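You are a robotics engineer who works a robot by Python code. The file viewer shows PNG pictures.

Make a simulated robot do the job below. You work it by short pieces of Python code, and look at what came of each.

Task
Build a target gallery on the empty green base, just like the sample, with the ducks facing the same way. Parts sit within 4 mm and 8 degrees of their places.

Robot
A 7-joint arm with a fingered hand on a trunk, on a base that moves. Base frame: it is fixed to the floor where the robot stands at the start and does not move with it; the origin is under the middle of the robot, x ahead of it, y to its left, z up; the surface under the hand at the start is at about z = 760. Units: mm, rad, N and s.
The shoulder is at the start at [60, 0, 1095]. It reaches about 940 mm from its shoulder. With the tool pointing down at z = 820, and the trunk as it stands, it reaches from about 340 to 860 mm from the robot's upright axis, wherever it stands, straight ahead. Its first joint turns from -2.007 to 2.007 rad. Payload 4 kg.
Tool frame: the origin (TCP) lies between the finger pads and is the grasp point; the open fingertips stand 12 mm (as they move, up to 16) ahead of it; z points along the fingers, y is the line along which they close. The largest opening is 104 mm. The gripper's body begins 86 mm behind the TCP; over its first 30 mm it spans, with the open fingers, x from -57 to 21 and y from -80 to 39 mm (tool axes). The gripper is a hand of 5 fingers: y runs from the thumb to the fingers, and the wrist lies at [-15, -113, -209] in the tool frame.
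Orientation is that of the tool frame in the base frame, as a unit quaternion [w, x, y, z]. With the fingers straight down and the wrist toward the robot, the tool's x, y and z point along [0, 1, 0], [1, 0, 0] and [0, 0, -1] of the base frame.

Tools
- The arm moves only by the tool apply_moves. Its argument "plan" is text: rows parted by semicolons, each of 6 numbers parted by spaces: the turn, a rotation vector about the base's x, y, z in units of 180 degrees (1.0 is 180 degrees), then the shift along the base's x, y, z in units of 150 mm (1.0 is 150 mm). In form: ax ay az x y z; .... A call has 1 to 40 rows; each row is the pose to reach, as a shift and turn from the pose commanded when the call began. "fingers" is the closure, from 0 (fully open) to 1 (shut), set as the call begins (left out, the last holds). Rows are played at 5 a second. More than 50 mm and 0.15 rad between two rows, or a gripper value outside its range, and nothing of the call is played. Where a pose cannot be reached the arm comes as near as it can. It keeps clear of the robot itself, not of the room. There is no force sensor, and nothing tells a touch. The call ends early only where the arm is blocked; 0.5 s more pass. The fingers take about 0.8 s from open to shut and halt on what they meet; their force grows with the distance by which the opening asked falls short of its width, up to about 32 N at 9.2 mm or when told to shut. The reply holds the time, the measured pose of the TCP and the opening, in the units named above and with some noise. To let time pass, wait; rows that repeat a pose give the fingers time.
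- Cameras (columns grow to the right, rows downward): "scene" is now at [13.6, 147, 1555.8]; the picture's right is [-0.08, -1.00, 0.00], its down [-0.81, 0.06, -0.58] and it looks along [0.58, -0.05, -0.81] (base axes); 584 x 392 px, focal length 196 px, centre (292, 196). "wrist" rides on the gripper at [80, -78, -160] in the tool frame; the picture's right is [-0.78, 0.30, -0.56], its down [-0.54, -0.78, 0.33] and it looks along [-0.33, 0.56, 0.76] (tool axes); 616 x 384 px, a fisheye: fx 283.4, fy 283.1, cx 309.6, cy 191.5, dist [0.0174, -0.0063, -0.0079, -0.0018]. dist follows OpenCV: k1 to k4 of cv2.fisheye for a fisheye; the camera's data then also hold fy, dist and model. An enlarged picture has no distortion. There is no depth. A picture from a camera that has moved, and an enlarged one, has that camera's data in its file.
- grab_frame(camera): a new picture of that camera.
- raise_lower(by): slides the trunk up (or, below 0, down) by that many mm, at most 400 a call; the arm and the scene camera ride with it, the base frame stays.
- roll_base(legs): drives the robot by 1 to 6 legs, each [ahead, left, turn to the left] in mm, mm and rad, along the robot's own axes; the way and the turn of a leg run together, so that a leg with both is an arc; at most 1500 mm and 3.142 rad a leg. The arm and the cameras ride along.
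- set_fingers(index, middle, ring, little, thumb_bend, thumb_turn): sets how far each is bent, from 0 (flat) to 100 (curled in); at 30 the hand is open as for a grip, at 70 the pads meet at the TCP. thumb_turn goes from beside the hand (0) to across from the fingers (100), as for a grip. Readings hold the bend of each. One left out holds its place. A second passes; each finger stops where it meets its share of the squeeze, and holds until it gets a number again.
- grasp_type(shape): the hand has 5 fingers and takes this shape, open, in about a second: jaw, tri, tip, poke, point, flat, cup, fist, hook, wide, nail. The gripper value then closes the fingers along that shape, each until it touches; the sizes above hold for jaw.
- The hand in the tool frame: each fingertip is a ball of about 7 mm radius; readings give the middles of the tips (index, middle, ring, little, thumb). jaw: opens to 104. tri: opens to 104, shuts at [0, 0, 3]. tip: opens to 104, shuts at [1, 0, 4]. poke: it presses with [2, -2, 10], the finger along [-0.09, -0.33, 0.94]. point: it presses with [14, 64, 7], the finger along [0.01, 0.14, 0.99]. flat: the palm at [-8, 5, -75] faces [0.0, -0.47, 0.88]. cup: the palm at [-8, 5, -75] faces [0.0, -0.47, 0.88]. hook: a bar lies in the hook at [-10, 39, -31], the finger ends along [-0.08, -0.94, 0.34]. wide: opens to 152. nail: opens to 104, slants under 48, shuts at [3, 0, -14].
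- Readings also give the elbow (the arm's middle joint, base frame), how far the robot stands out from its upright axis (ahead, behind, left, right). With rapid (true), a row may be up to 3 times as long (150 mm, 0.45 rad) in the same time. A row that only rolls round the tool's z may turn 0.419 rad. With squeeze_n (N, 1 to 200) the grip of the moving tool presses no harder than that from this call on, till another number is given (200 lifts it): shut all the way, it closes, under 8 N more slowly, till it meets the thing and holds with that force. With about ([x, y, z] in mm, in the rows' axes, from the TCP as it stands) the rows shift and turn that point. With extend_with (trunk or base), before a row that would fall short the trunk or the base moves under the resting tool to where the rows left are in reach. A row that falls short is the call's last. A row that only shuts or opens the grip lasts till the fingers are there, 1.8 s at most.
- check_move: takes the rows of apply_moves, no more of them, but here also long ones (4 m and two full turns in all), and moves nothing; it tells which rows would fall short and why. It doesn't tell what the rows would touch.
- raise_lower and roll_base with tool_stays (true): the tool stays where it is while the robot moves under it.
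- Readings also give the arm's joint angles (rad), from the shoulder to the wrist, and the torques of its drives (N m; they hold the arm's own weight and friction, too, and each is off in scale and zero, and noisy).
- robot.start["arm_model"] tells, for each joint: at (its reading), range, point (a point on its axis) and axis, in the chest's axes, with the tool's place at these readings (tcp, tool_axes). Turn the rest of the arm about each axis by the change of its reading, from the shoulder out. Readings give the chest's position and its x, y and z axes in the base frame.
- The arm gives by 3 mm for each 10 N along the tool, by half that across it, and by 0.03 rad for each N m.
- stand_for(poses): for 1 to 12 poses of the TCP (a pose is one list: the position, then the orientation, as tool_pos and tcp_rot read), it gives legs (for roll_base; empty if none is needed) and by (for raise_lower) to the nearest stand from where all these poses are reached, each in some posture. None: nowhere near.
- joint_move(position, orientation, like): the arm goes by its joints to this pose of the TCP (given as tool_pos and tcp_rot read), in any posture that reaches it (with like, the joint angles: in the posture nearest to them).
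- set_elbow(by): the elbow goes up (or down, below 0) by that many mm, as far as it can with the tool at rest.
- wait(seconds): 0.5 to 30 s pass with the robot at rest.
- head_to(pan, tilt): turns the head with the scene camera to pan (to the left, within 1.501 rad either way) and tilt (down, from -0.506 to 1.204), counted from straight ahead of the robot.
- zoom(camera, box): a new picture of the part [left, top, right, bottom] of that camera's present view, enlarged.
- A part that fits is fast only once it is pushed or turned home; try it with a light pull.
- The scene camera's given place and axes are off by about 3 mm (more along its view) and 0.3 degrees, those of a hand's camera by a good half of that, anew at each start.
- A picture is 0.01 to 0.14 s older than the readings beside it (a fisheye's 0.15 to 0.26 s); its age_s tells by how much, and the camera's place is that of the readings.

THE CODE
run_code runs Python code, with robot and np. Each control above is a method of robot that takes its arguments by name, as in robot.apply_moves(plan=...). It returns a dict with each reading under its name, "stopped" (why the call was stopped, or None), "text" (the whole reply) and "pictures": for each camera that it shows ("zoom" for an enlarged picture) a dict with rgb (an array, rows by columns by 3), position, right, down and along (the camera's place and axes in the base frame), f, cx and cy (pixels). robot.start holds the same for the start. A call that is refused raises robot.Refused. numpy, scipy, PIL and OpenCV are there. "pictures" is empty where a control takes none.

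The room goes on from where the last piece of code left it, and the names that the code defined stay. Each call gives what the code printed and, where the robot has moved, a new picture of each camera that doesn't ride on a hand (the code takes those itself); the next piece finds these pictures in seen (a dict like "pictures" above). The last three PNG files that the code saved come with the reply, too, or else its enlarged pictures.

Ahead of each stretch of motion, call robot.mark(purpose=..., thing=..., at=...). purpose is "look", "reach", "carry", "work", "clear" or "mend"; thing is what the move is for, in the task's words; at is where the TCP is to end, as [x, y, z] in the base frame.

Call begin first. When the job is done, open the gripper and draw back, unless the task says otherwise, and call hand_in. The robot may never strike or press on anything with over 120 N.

Request:
begin()

```text
The code runs in /workdir/runs/start0.
t: 0.0
tool_pos: [462.6, -141.4, 1062.0]
tcp_rot: [0.0, 0.707, 0.708, 0.0]
grip_width: 103.6
shape: jaw
bend: [30.0, 30.0, 30.0, 30.0, 30.0, 97.0]
fingertips: [[5.7, 57.5, 2.8], [-10.5, 58.8, 4.7], [-28.5, 59.0, -0.6], [-43.4, 57.2, -18.4], [0.4, -59.3, 2.3]]
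joint angles: [1.773, 0.349, 1.48, 2.019, -0.23, 0.483, -0.239]
joint torques: [0.01, -5.79, 2.03, -7.29, 0.1, -0.82, 0.01]
elbow: [37.3, -117.1, 1422.7]
trunk travel left (down, up): [-675.0, 315.0]
robot x, y, heading: [-1.1, -0.5, -0.002]
stands out: [539.0, 276.0, 276.0, 276.0]
chest position: [1.3, -0.2, 1094.7]
chest axes: [[1.0, 0.0, -0.0006], [0.0, 1.0, 0.0], [0.0006, 0.0, 1.0]]
head pan, tilt: [-0.08, 0.948]
at 0 s; pictures: scene
```

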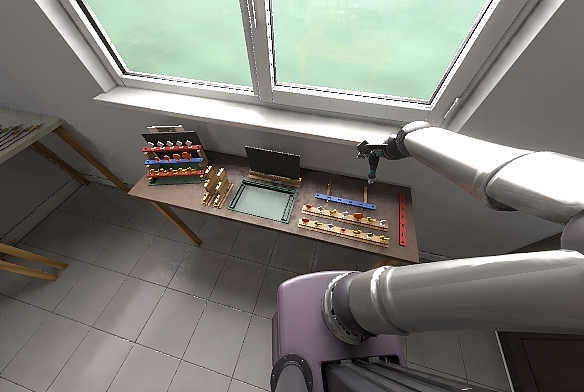

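```python
from PIL import Image
import cv2
print(robot.start.keys())
print(robot.start['arm_model'])
def save(p,name):
    Image.fromarray(p['rgb']).save(name)
Z={}
for n,b in dict(sample=[125,115,225,195],base=[195,135,315,235],parts=[290,170,430,265]).items():
    r=robot.zoom(camera='scene',box=b); p=r['pictures']['zoom']; Z[n]=p
    print(p['rgb'].shape,{k:v for k,v in p.items() if k!='rgb'})
    save(p,n+'.png')
```

```text
dict_keys(['stopped', 'text', 't', 'tool_pos', 'tcp_rot', 'grip_width', 'shape', 'bend', 'fingertips', 'joint angles', 'joint torques', 'elbow', 'trunk travel left (down, up)', 'robot x, y, heading', 'stands out', 'chest position', 'chest axes', 'head pan, tilt', 'pictures', 'arm_model'])
{'at': [1.77308, 0.34907, 1.48021, 2.01987, -0.23038, 0.48293, -0.23841], 'range': [[-1.95477, 1.95477], [-0.31416, 2.70526], [-2.56563, 2.56563], [0.03491, 2.6529], [-2.86234, 2.86234], [-2.00713, 2.00713], [-3.00197, 3.00197]], 'point': [[59.4, 0.0, -99.8], [59.3, 0.0, 0.2], [52.0, -35.1, 98.8], [35.0, -117.2, 329.0], [135.1, -129.5, 280.3], [347.8, -155.6, 176.7], [390.0, -155.7, 120.8]], 'axis': [[0.0006, 0.0, -1.0], [0.9796, -0.2009, 0.0006], [-0.0693, -0.335, 0.9397], [0.2764, 0.8986, 0.3408], [0.8936, -0.1098, -0.4352], [0.1884, 0.9719, 0.1415], [0.6021, -0.0005, -0.7984]], 'slides': [False, False, False, False, False, False, False], 'tcp': [461.4, -140.8, -32.5], 'tool_axes': [[-0.0001, 1.0, -0.0007], [1.0, 0.0001, 0.0004], [0.0004, -0.0007, -1.0]]}
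(392, 584, 3) {'position': array([  13.6,  147. , 1555.8]), 'right': array([-0.0794, -0.9968,  0.    ]), 'down': array([-0.81  ,  0.0645, -0.5829]), 'along': array([ 0.5811, -0.0463, -0.8125]), 'f': 961.6, 'cx': 865.3, 'cy': 396.9, 'age_s': 0.029}
(392, 584, 3) {'position': array([  13.6,  147. , 1555.8]), 'right': array([-0.0794, -0.9968,  0.    ]), 'down': array([-0.81  ,  0.0645, -0.5829]), 'along': array([ 0.5811, -0.0463, -0.8125]), 'f': 769.3, 'cx': 437.0, 'cy': 239.1, 'age_s': 0.029}
(392, 584, 3) {'position': array([  13.6,  147. , 1555.8]), 'right': array([-0.0794, -0.9968,  0.    ]), 'down': array([-0.81  ,  0.0645, -0.5829]), 'along': array([ 0.5811, -0.0463, -0.8125]), 'f': 809.7, 'cx': 11.4, 'cy': 107.3, 'age_s': 0.029}
at 0 s; pictures: sample.png, base.png, parts.png
```

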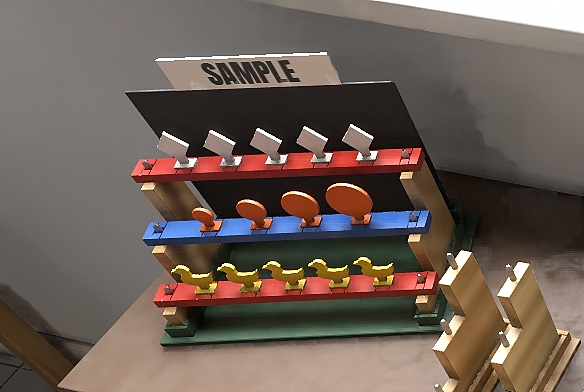

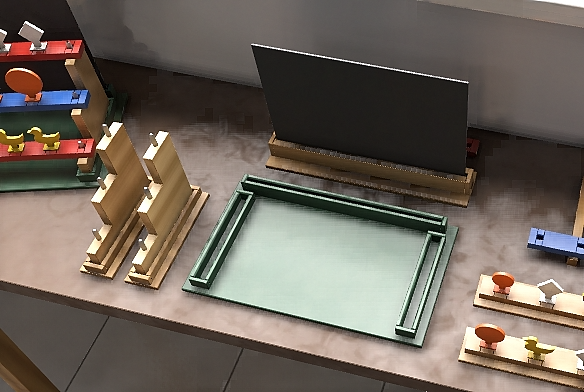

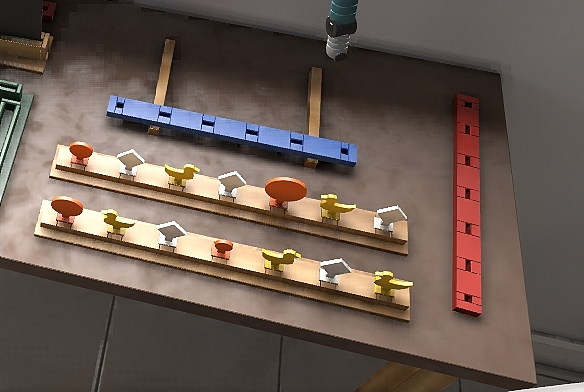

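```python
def zm(cam,b,name=None,scale=2):
    r=robot.zoom(camera=cam,box=list(map(float,b))); p=r['pictures']['zoom']
    if name:
        im=Image.fromarray(p['rgb']); im=im.resize((im.width*scale,im.height*scale),Image.LANCZOS); im.save(name+'.png'); Z[name]=p
    return p
zm('scene',[140,138,215,188],'s1')
zm('scene',[188,160,263,215],'s2')
zm('scene',[235,135,315,190],'s3')
print(Z['s1']['f'],Z['s2']['f'])
```

```text
1528.0 1398.6
at 0 s; pictures: s1.png, s2.png, s3.png
```

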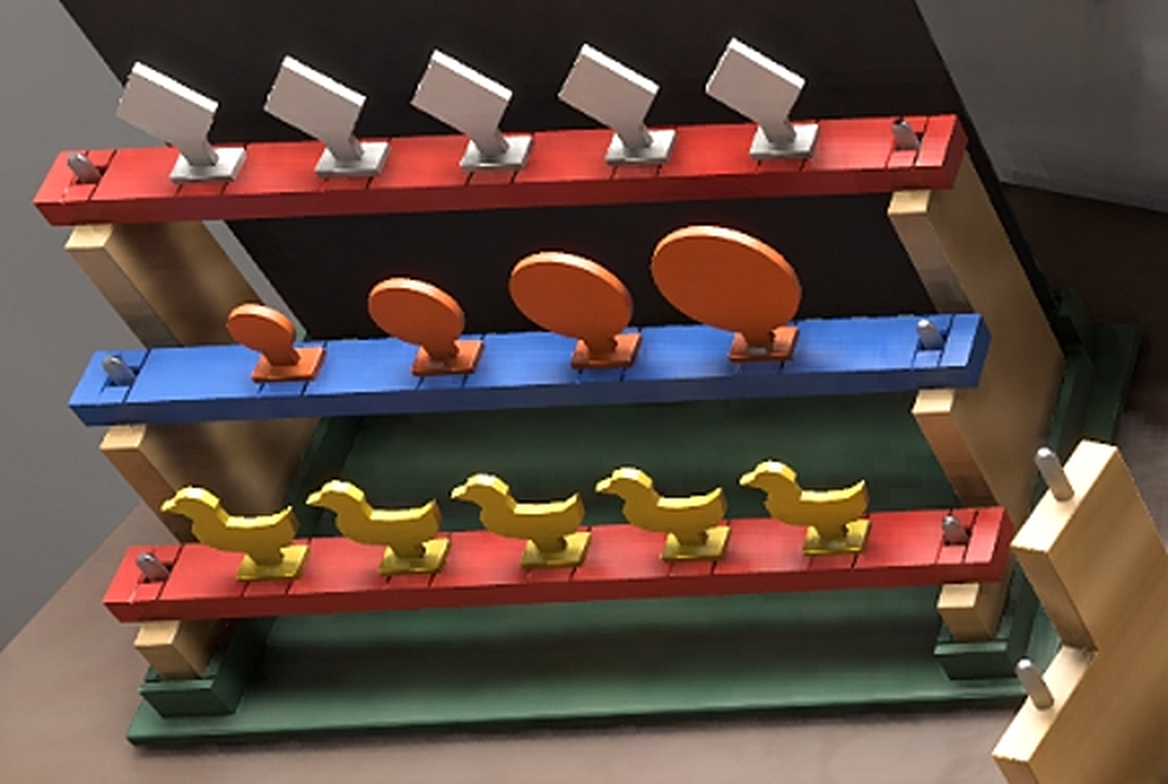

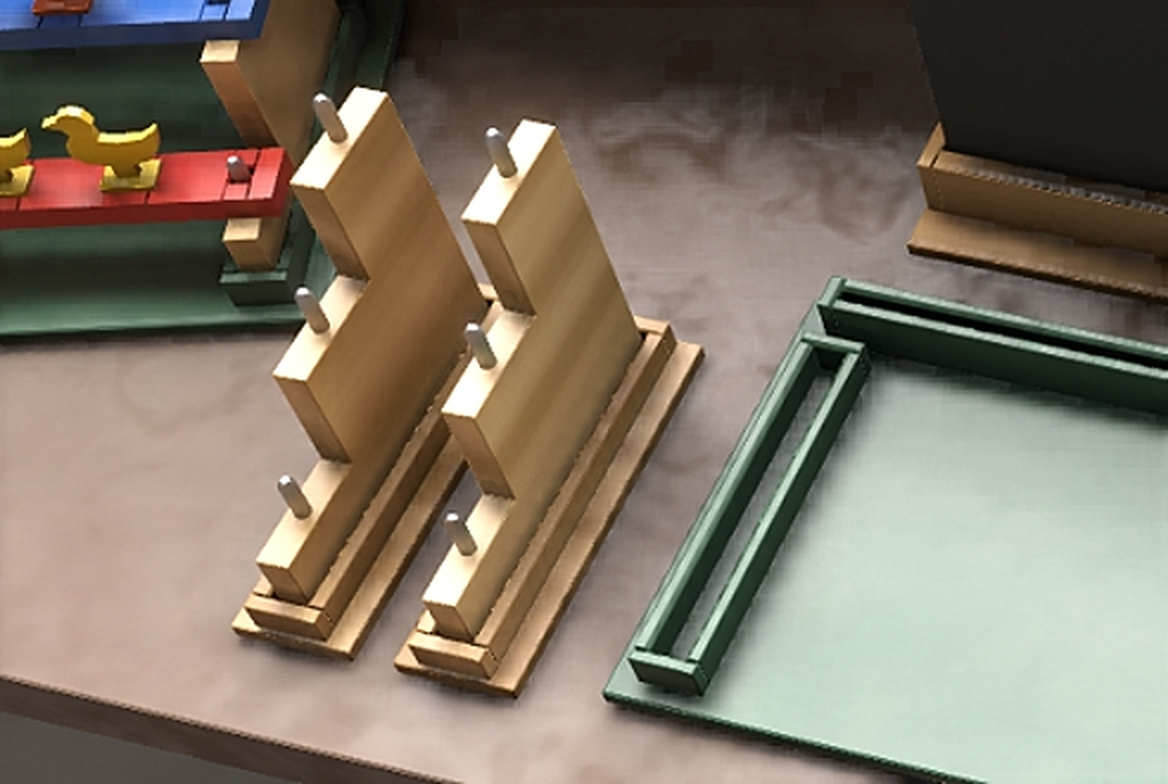

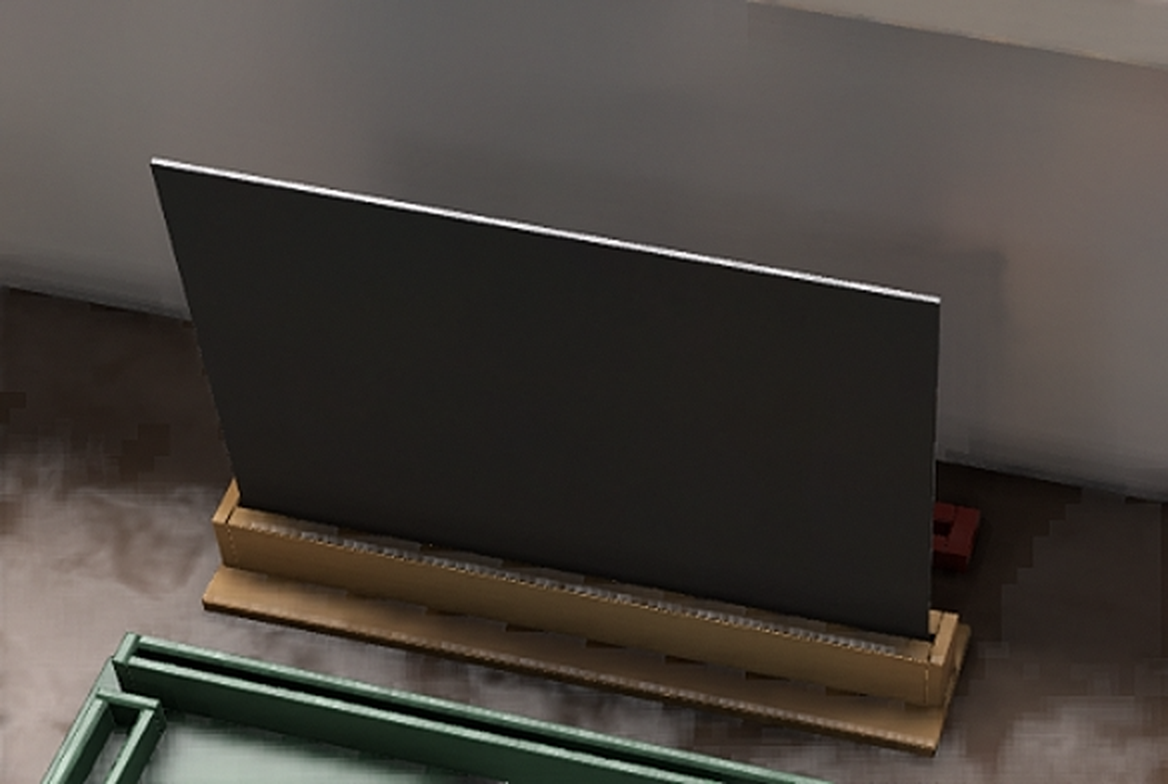

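```python
zm('scene',[222,172,302,226],'s4')
zm('scene',[292,188,362,240],'s5')
zm('scene',[345,188,425,252],'s6')
```

```text
at 0 s; pictures: s4.png, s5.png, s6.png
```

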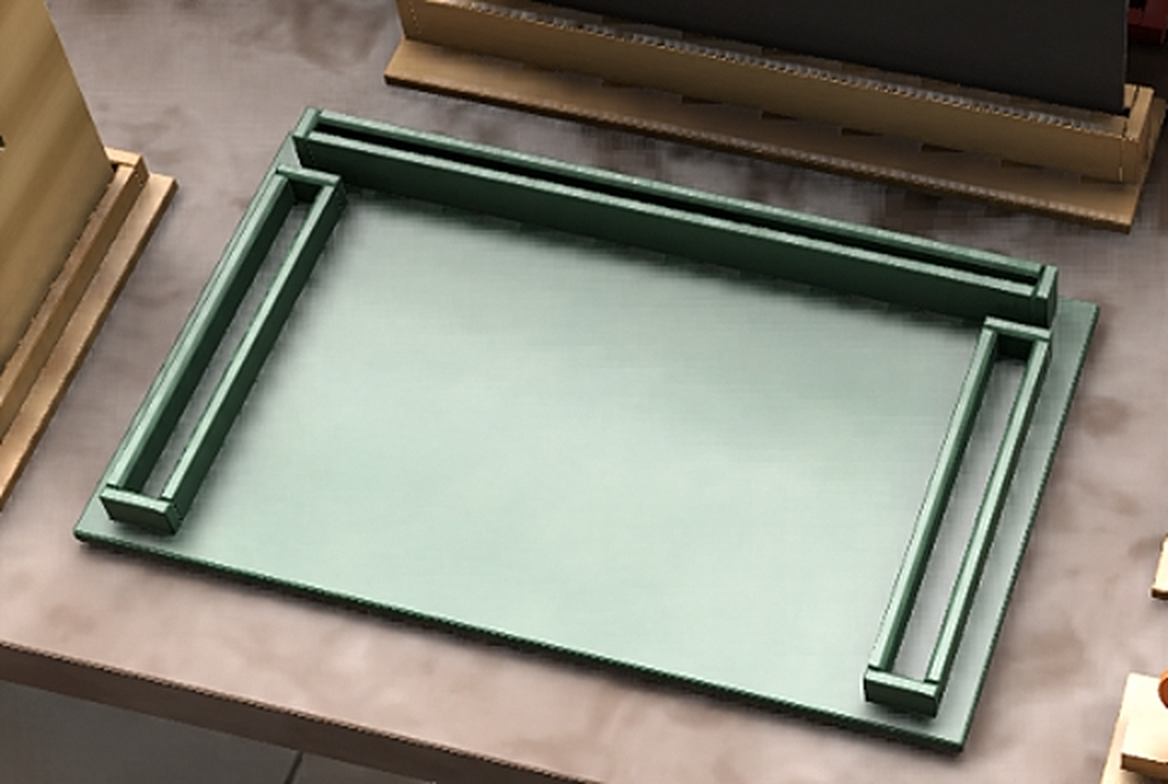

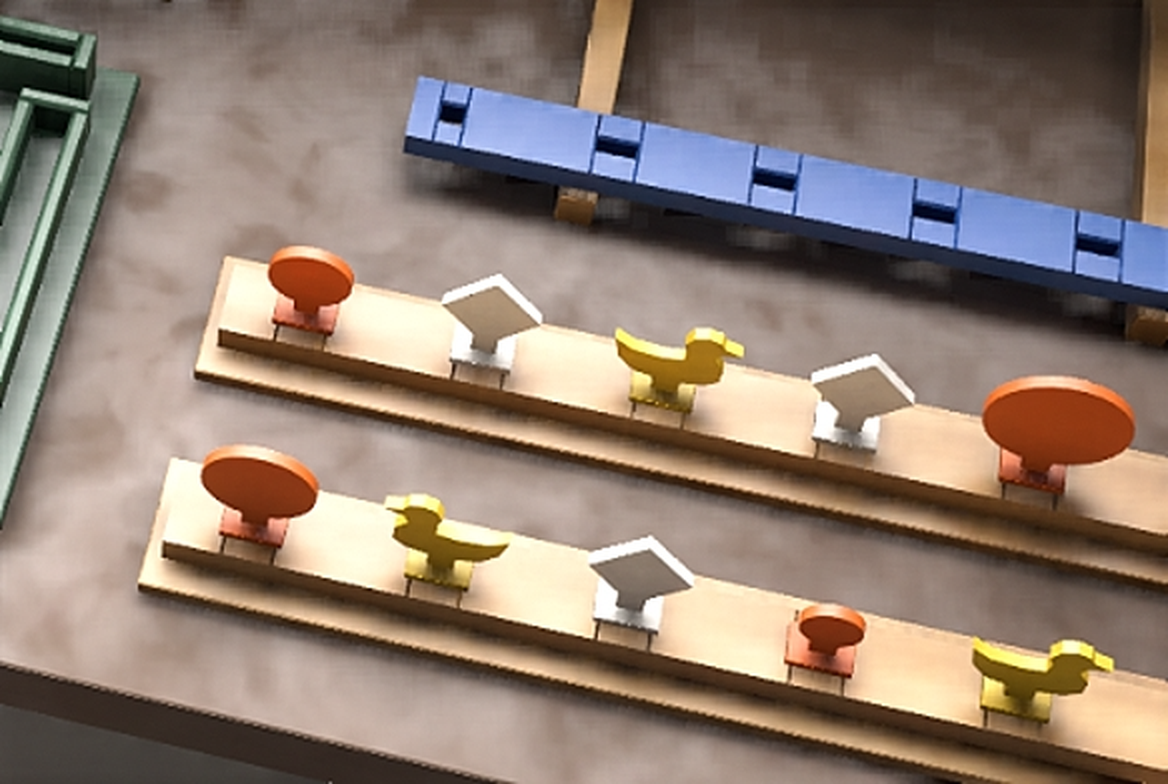

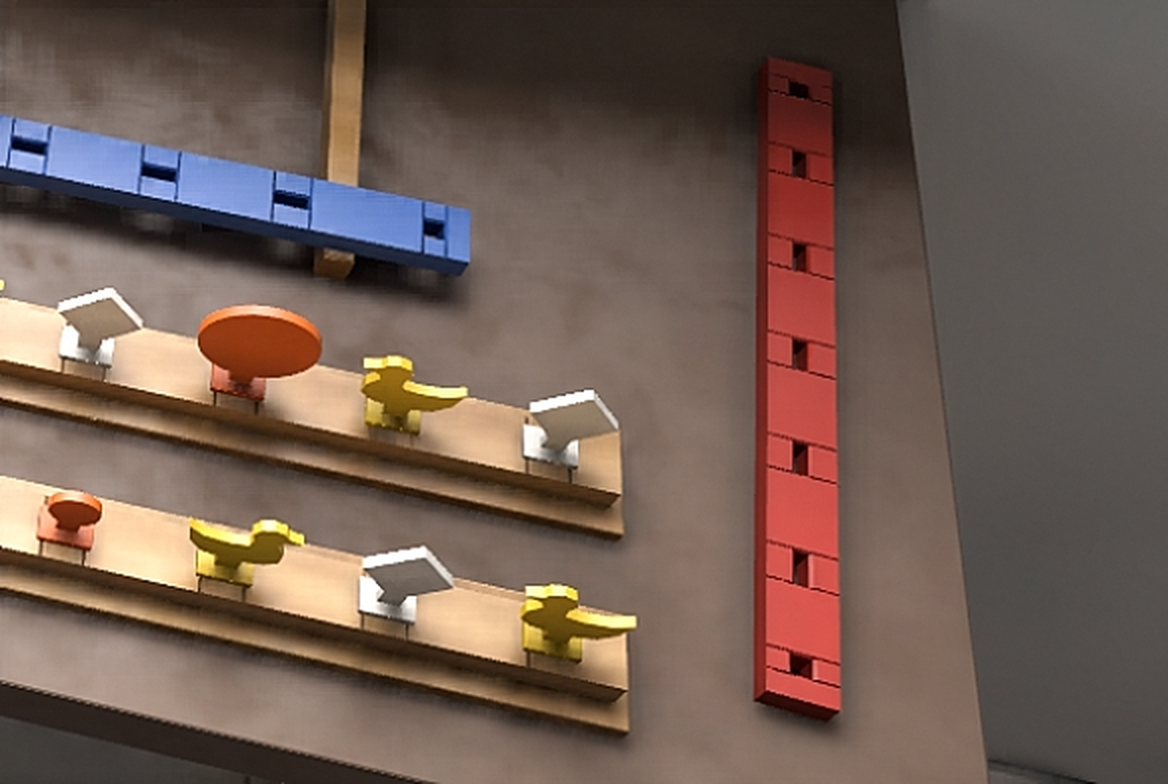

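```python
r=robot.grab_frame(camera='wrist'); p=r['pictures']['wrist']; print({k:v for k,v in p.items() if k!='rgb'}); 
W0=p
Image.fromarray(p['rgb']).resize((1232,768),Image.LANCZOS).save('w.png')
print(r['text'])
```

```text
{'position': array([ 385.9,  -61.1, 1221.5]), 'right': array([ 0.2962, -0.7769,  0.5556]), 'down': array([-0.7775, -0.534 , -0.3323]), 'along': array([ 0.5548, -0.3336, -0.7622]), 'f': 283.4, 'cx': 309.6, 'cy': 191.5, 'fy': 283.1, 'dist': array([ 0.0174, -0.0063, -0.0079, -0.0018]), 'model': 'fisheye', 'age_s': 0.191}
taken
at 0 s; pictures: w.png
```

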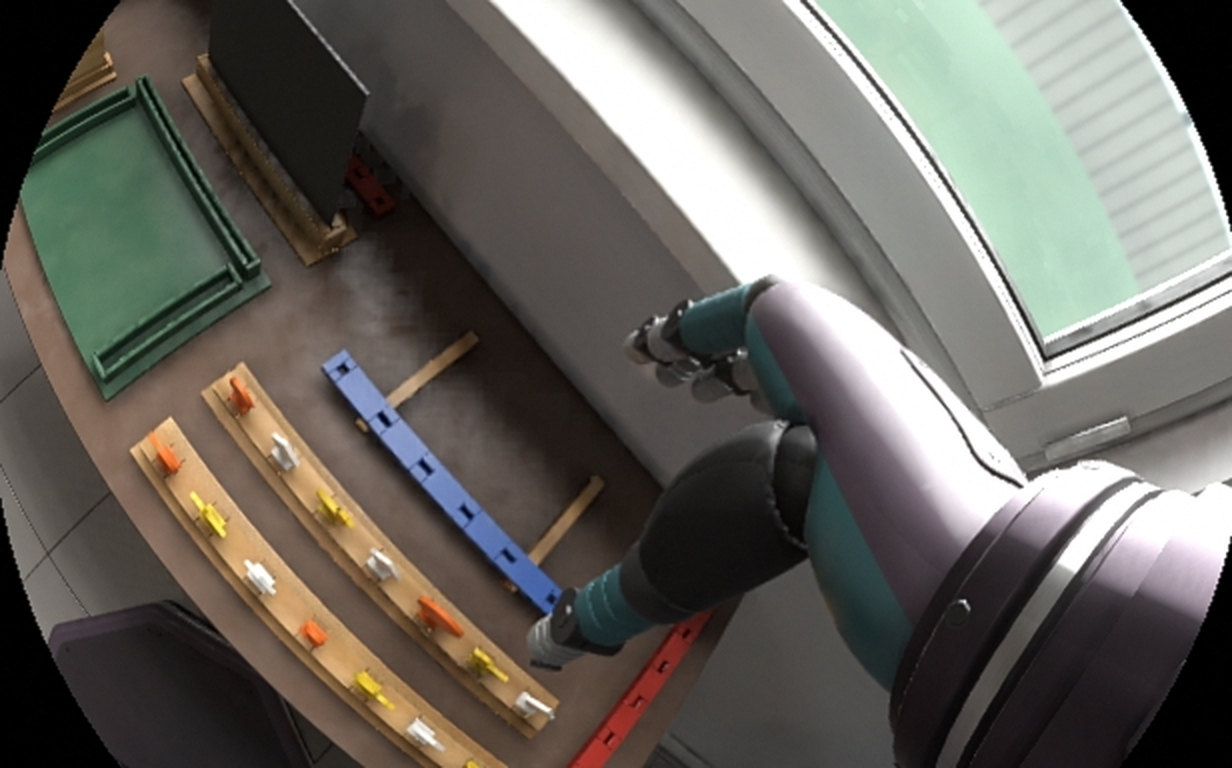

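```python
np.set_printoptions(precision=1,suppress=True,linewidth=160)
from scipy.spatial.transform import Rotation as Rot
from scipy.optimize import least_squares
def camR(p): return np.array([p['right'],p['down'],p['along']]).T
def ray(p,u,v,s=1):
    # u,v in a picture scaled by s (pixel-edge coords)
    u=u/s; v=v/s
    if p.get('model')=='fisheye':
        K=np.array([[p['f'],0,p['cx']],[0,p['fy'],p['cy']],[0,0,1]])
        xy=cv2.fisheye.undistortPoints(np.array([[[u,v]]],float),K,np.array(p['dist']))[0,0]
        d=np.array([xy[0],xy[1],1])
    else: d=np.array([(u-p['cx'])/p['f'],(v-p['cy'])/p['f'],1])
    d=camR(p)@d
    return np.array(p['position']),d/np.linalg.norm(d)
def onz(p,u,v,z,s=2):
    o,d=ray(p,u,v,s); return o+d*(z-o[2])/d[2]
def proj(p,X,s=1):
    X=np.atleast_2d(np.array(X,float)); c=(X-p['position'])@camR(p)
    if p.get('model')=='fisheye':
        r=np.hypot(c[:,0],c[:,1]); th=np.arctan2(r,c[:,2]); k=p['dist']
        td=th*(1+k[0]*th**2+k[1]*th**4+k[2]*th**6+k[3]*th**8)
        return np.c_[p['f']*td*c[:,0]/r+p['cx'],p['fy']*td*c[:,1]/r+p['cy']]*s
    return np.c_[p['f']*c[:,0]/c[:,2]+p['cx'],p['f']*c[:,1]/c[:,2]+p['cy']]*s
def tri(rays):
    A=np.zeros((3,3));b=np.zeros(3)
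    for o,d in rays:
        M=np.eye(3)-np.outer(d,d);A+=M;b+=M@o
    X=np.linalg.solve(A,b)
    return X,[np.linalg.norm(np.cross(X-o,d)) for o,d in rays]
print('base corners',[onz(Z['s4'],*q,764) for q in [(75,535),(963,745),(1099,306)]])
print('side slots top', [onz(Z['s4'],*q,780) for q in [(101,495),(170,510),(276,169),(340,179),(865,678),(938,693),(986,318),(1051,332)]])
print('back slot',[onz(Z['s4'],*q,790) for q in [(292,133),(307,107),(1046,298),(1058,268)]])
print('holders',[onz(Z['s2'],*q,764) for q in [(233,627),(352,653),(395,664),(516,690),(704,347)]])
print('wall holder',[onz(Z['s3'],*q,764) for q in [(204,601),(935,746),(971,628)]])
print('blue',[onz(Z['s5'],*q,785) for q in [(405,135),(419,77)]],[onz(Z['s6'],*q,785) for q in [(470,210),(468,262)]])
print('red',[onz(Z['s6'],*q,772) for q in [(768,57),(832,70),(840,712),(767,696)]])
print('red2',[onz(Z['s3'],*q,772) for q in [(983,509),(968,556)]])
print('racks',[onz(Z['s5'],*q,764) for q in [(139,584),(172,458),(195,373),(226,257)]],[onz(Z['s6'],*q,764) for q in [(630,728),(623,532)]])
print(tri([ray(Z['s4'],963,745,2),ray(W0,107,395,2)]),tri([ray(Z['s4'],1099,306,2),ray(W0,271,285,2)]))
print(tri([ray(Z['s3'],940,298,2),ray(W0,368,92,2)]))
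print(tri([ray(Z['s5'],419,77,2),ray(W0,346,349,2)]))
```

```text
base corners [array([529.6, 415.5, 764. ]), array([430. , 131.5, 764. ]), array([595.7,  73.1, 764. ])]
side slots top [array([533.9, 403.4, 780. ]), array([526.3, 380.6, 780. ]), array([666.4, 356.8, 780. ]), array([660.1, 334.1, 780. ]), array([447.1, 160.4, 780. ]), array([440.1, 138.3, 780. ]), array([581.9, 113.1, 780. ]), array([574.4,  91.7, 780. ])]
back slot [array([674. , 349.7, 790. ]), array([685.6, 345.3, 790. ]), array([581.3,  92.9, 790. ]), array([593.6,  87.8, 790. ])]
holders [array([567.5, 544. , 764. ]), array([553.7, 502.1, 764. ]), array([548.1, 487. , 764. ]), array([534.5, 445.2, 764. ]), array([678. , 396.3, 764. ])]
wall holder [array([721.7, 324.2, 764. ]), array([631.4,  58.6, 764. ]), array([685.7,  39.6, 764. ])]
blue [array([550.4,  -7.5, 785. ]), array([572.9, -15.4, 785. ])] [array([ 481.3, -283. ,  785. ]), array([ 458.6, -274.6,  785. ])]
red [array([ 551.9, -435.1,  772. ]), array([ 543.5, -458.3,  772. ]), array([ 281.1, -349. ,  772. ]), array([ 288.6, -326.6,  772. ])]
red2 [array([737.6,  29.6, 772. ]), array([714.3,  37.9, 772. ])]
racks [array([409.6,  90.9, 764. ]), array([451.1,  76.8, 764. ]), array([480.4,  66.7, 764. ]), array([522.2,  52.2, 764. ])] [array([ 284. , -280.2,  764. ]), array([ 355.2, -304.4,  764. ])]
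(array([433.7, 133.2, 761.5]), [np.float64(2.751532577186637), np.float64(2.75153257718652)]) (array([594. ,  73.6, 767.1]), [np.float64(0.5062623907617059), np.float64(0.5062623907616821)])
(array([654.2,  60.9, 958.8]), [np.float64(0.3813234607351625), np.float64(0.3813234607350406)])
(array([578.7, -16.2, 778.5]), [np.float64(1.1785259526621183), np.float64(1.1785259526623104)])
at 0 s; pictures: none, as the robot has not moved
```

```python
S0=robot.start['pictures']['scene']
th=np.radians(-19.3)
ea=np.array([np.cos(th),np.sin(th),0]); eb=np.array([-np.sin(th),np.cos(th),0]); ez=np.array([0,0,1.])
TB=np.array([ea,eb,ez]).T
def T(X): return np.array(X)@TB      # base -> table axes
def B(X): return np.array(X,float)@TB.T    # table -> base
def line_az(obs):
    # line along eb: obs = list of (p,u,v,s)
    A=[];bb=[]
    for p,u,v,s in obs:
        o,d=ray(p,u,v,s);o=T(o);d=T(d)
        n=np.array([d[2],-d[0]]);n/=np.linalg.norm(n);A.append(n);bb.append(n@o[[0,2]])
    x=np.linalg.lstsq(np.array(A),np.array(bb),rcond=None)[0];return x,np.array(A)@x-bb
zm('scene',[280,85,420,180],'s7')
zm('wrist',[170,0,400,160],'w1')
zm('wrist',[130,50,230,130],'w2')
r=robot.grab_frame(camera='wrist');print(r.keys())
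P=[robot.grab_frame(camera='wrist')['pictures']['wrist'] for i in range(6)]
for p in P: print(p['position'].tolist(),p['along'].tolist(),p['age_s'])
```

```text
dict_keys(['stopped', 'text', 'taken', 'pictures'])
[385.9, -61.1, 1221.5] [0.5548, -0.3336, -0.7622] 0.191
[385.9, -61.1, 1221.5] [0.5548, -0.3336, -0.7622] 0.191
[385.9, -61.1, 1221.5] [0.5548, -0.3336, -0.7622] 0.191
[385.9, -61.1, 1221.5] [0.5548, -0.3336, -0.7622] 0.191
[385.9, -61.1, 1221.5] [0.5548, -0.3336, -0.7622] 0.191
[385.9, -61.1, 1221.5] [0.5548, -0.3336, -0.7622] 0.191
at 0 s; pictures: s7.png, w1.png, w2.png
```

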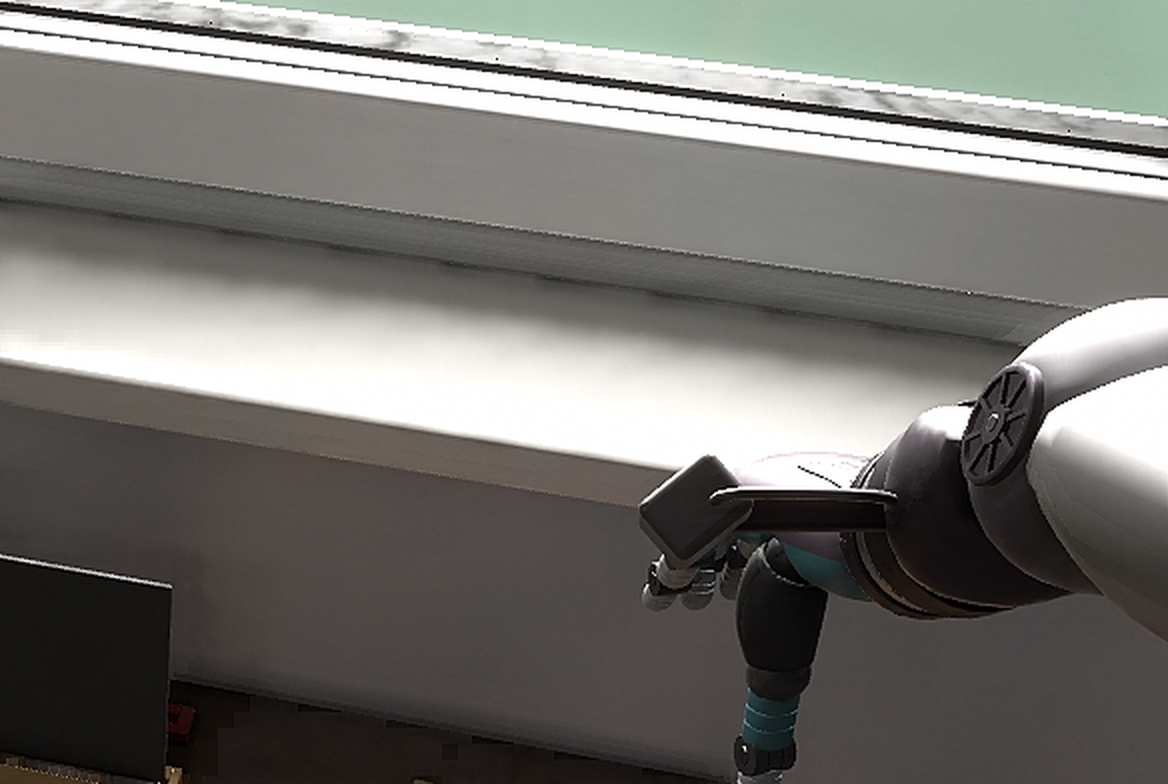

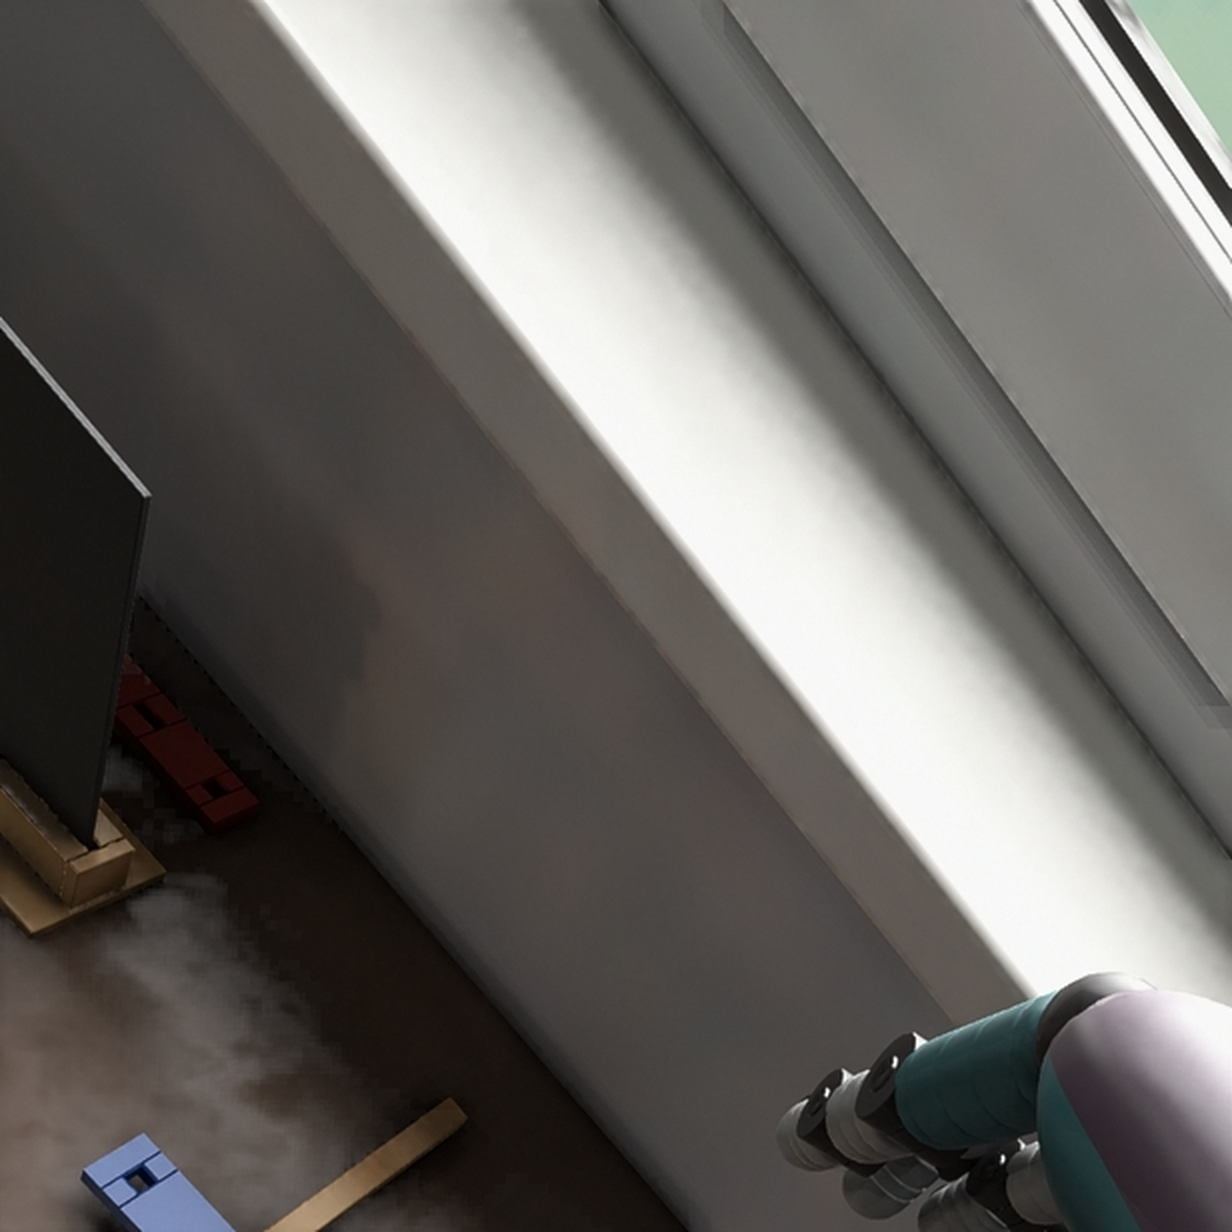

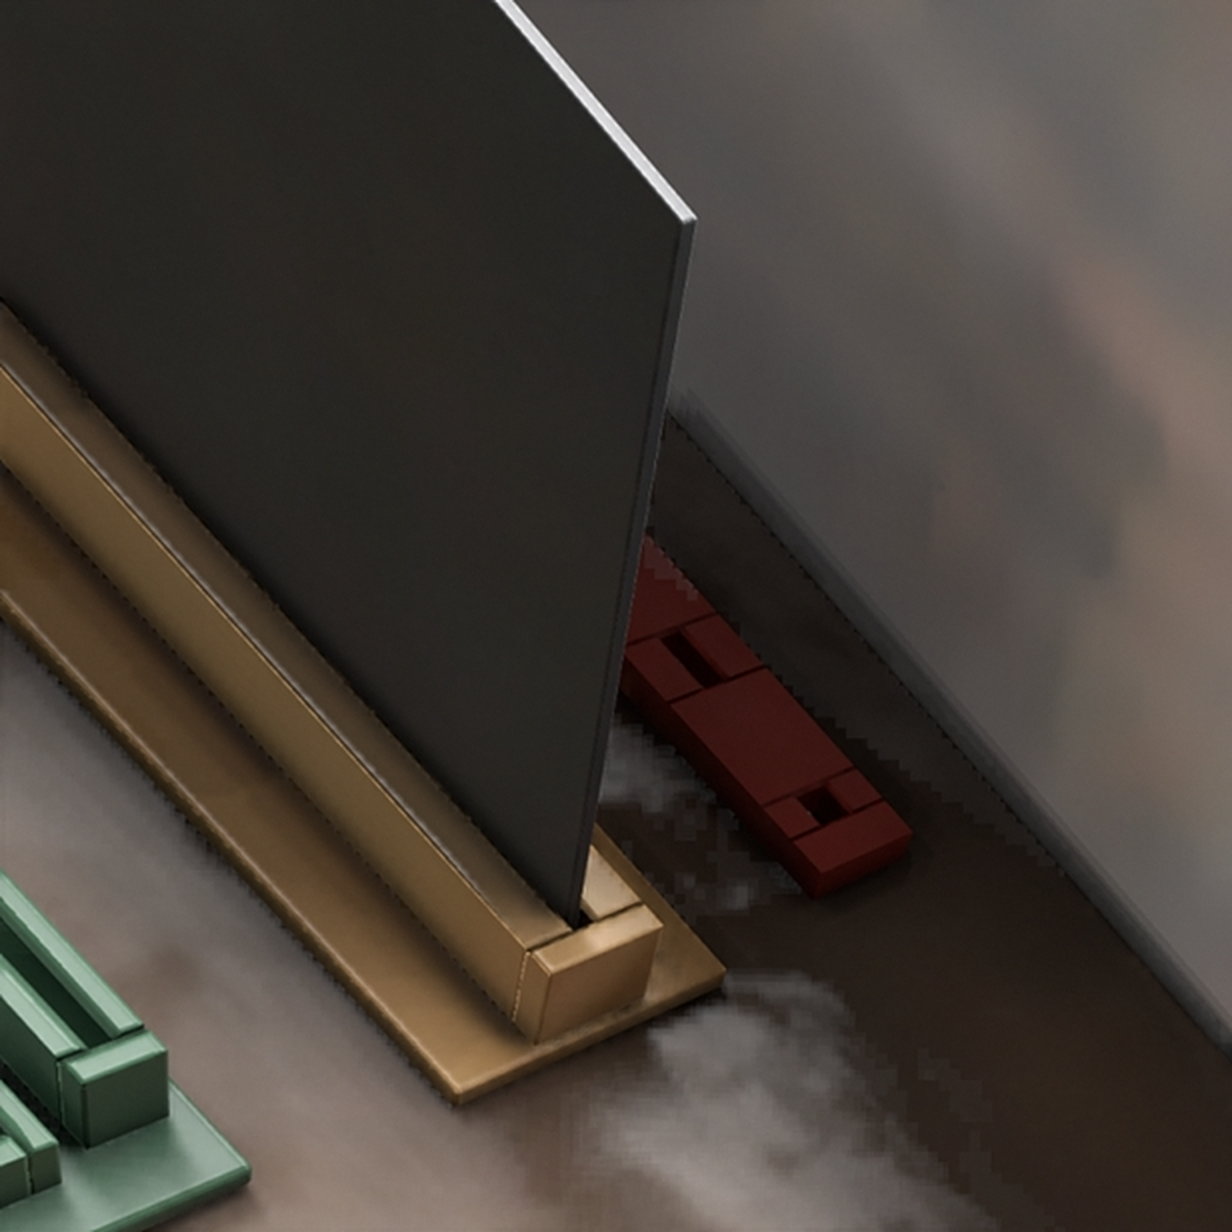

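```python
print({k:v for k,v in Z['w2'].items() if k!='rgb'})
print('sill top edge',line_az([(Z['s7'],0,358,2),(Z['s7'],660,468,2),(Z['w1'],255,0,2),(Z['w1'],1030,990,2)]))
print('sill low edge',line_az([(Z['s7'],0,400,2),(Z['s7'],640,507,2),(Z['w1'],143,0,2),(Z['w1'],955,1020,2)]))
print('table back',T(onz(Z['w1'],690,1230,760)),T(onz(Z['w1'],145,600,760)),T(onz(Z['s3'],940,460,760)),T(onz(Z['s3'],0,285,760)))
def t2(*obs):
    X,e=tri([ray(Z[n] if isinstance(n,str) else n,u,v,2) for n,u,v in obs]); return T(X),np.round(e,1)
print('wall top r',t2(('s3',940,299),('w2',690,221)))
print('wall holder fr corner',t2(('s3',935,746),('w2',456,1092)))
print('red2 corner',t2(('s3',983,509),('w2',912,833)),t2(('s3',968,556),('w2',820,879)))
print('back slot corner',t2(('s4',1058,268),('w2',167,1046)),t2(('s4',1099,306),('w2',250,1168)))
print('table front',T(onz(Z['s2'],0,677,760)),T(onz(Z['s6'],0,680,760)),T(onz(Z['s4'],0,643,760)))
for n,q,z in [('s4',(75,535),764),('s4',(963,745),764),('s4',(1099,306),764),('s2',(233,627),764),('s2',(352,653),764),('s2',(395,664),764),('s2',(516,690),764),('s2',(704,347),764),('s1',(128,737),764),('s1',(1138,328),764)]:
    print(n,q,T(onz(Z[n],*q,z)))
zm('wrist',[0,30,140,200],'w3')
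zm('wrist',[60,165,200,305],'w4')
zm('wrist',[170,265,300,384],'w5')
```

```text
{'position': array([ 385.9,  -61.1, 1221.5]), 'right': array([ 0.3, -0.8,  0.6]), 'down': array([-0.8, -0.5, -0.3]), 'along': array([ 0.6, -0.3, -0.8]), 'f': 1185.8, 'cx': 962.7, 'cy': 821.9, 'age_s': 0.191}
sill top edge (array([ 663.9, 1031.7]), array([ 0.7, -0.6, -1.1,  0.9]))
sill low edge (array([ 640.2, 1024.1]), array([ 0.4,  0.3, -1.3,  0.6]))
table back [722.7  10.  760. ] [718.4 379.1 760. ] [718.5 295.8 760. ] [716.4 693.2 760. ]
wall top r (array([598.7, 273.9, 956.5]), array([0.1, 0.1]))
wall holder fr corner (array([574.9, 263.8, 766.5]), array([0.3, 0.3]))
red2 corner (array([684.4, 271.5, 774.5]), array([0.3, 0.3])) (array([662.1, 271.9, 771.3]), array([0.1, 0.1]))
back slot corner (array([533.4, 280.1, 788.3]), array([1., 1.])) (array([537.7, 266.2, 765.4]), array([0.7, 0.7]))
table front [319.9 769.1 760. ] [325.   38.9 760. ] [321.1 574.6 760. ]
s4 (75, 535) [362.5 567.1 764. ]
s4 (963, 745) [362.3 266.2 764. ]
s4 (1099, 306) [538.1 265.9 764. ]
s2 (233, 627) [355.9 701.  764. ]
s2 (352, 653) [356.7 656.9 764. ]
s2 (395, 664) [356.4 640.8 764. ]
s2 (516, 690) [357.3 596.8 764. ]
s2 (704, 347) [508.9 598.1 764. ]
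s1 (128, 737) [ 391.2 1024.4  764. ]
s1 (1138, 328) [652.  793.2 764. ]
at 0 s; pictures: w3.png, w4.png, w5.png
```

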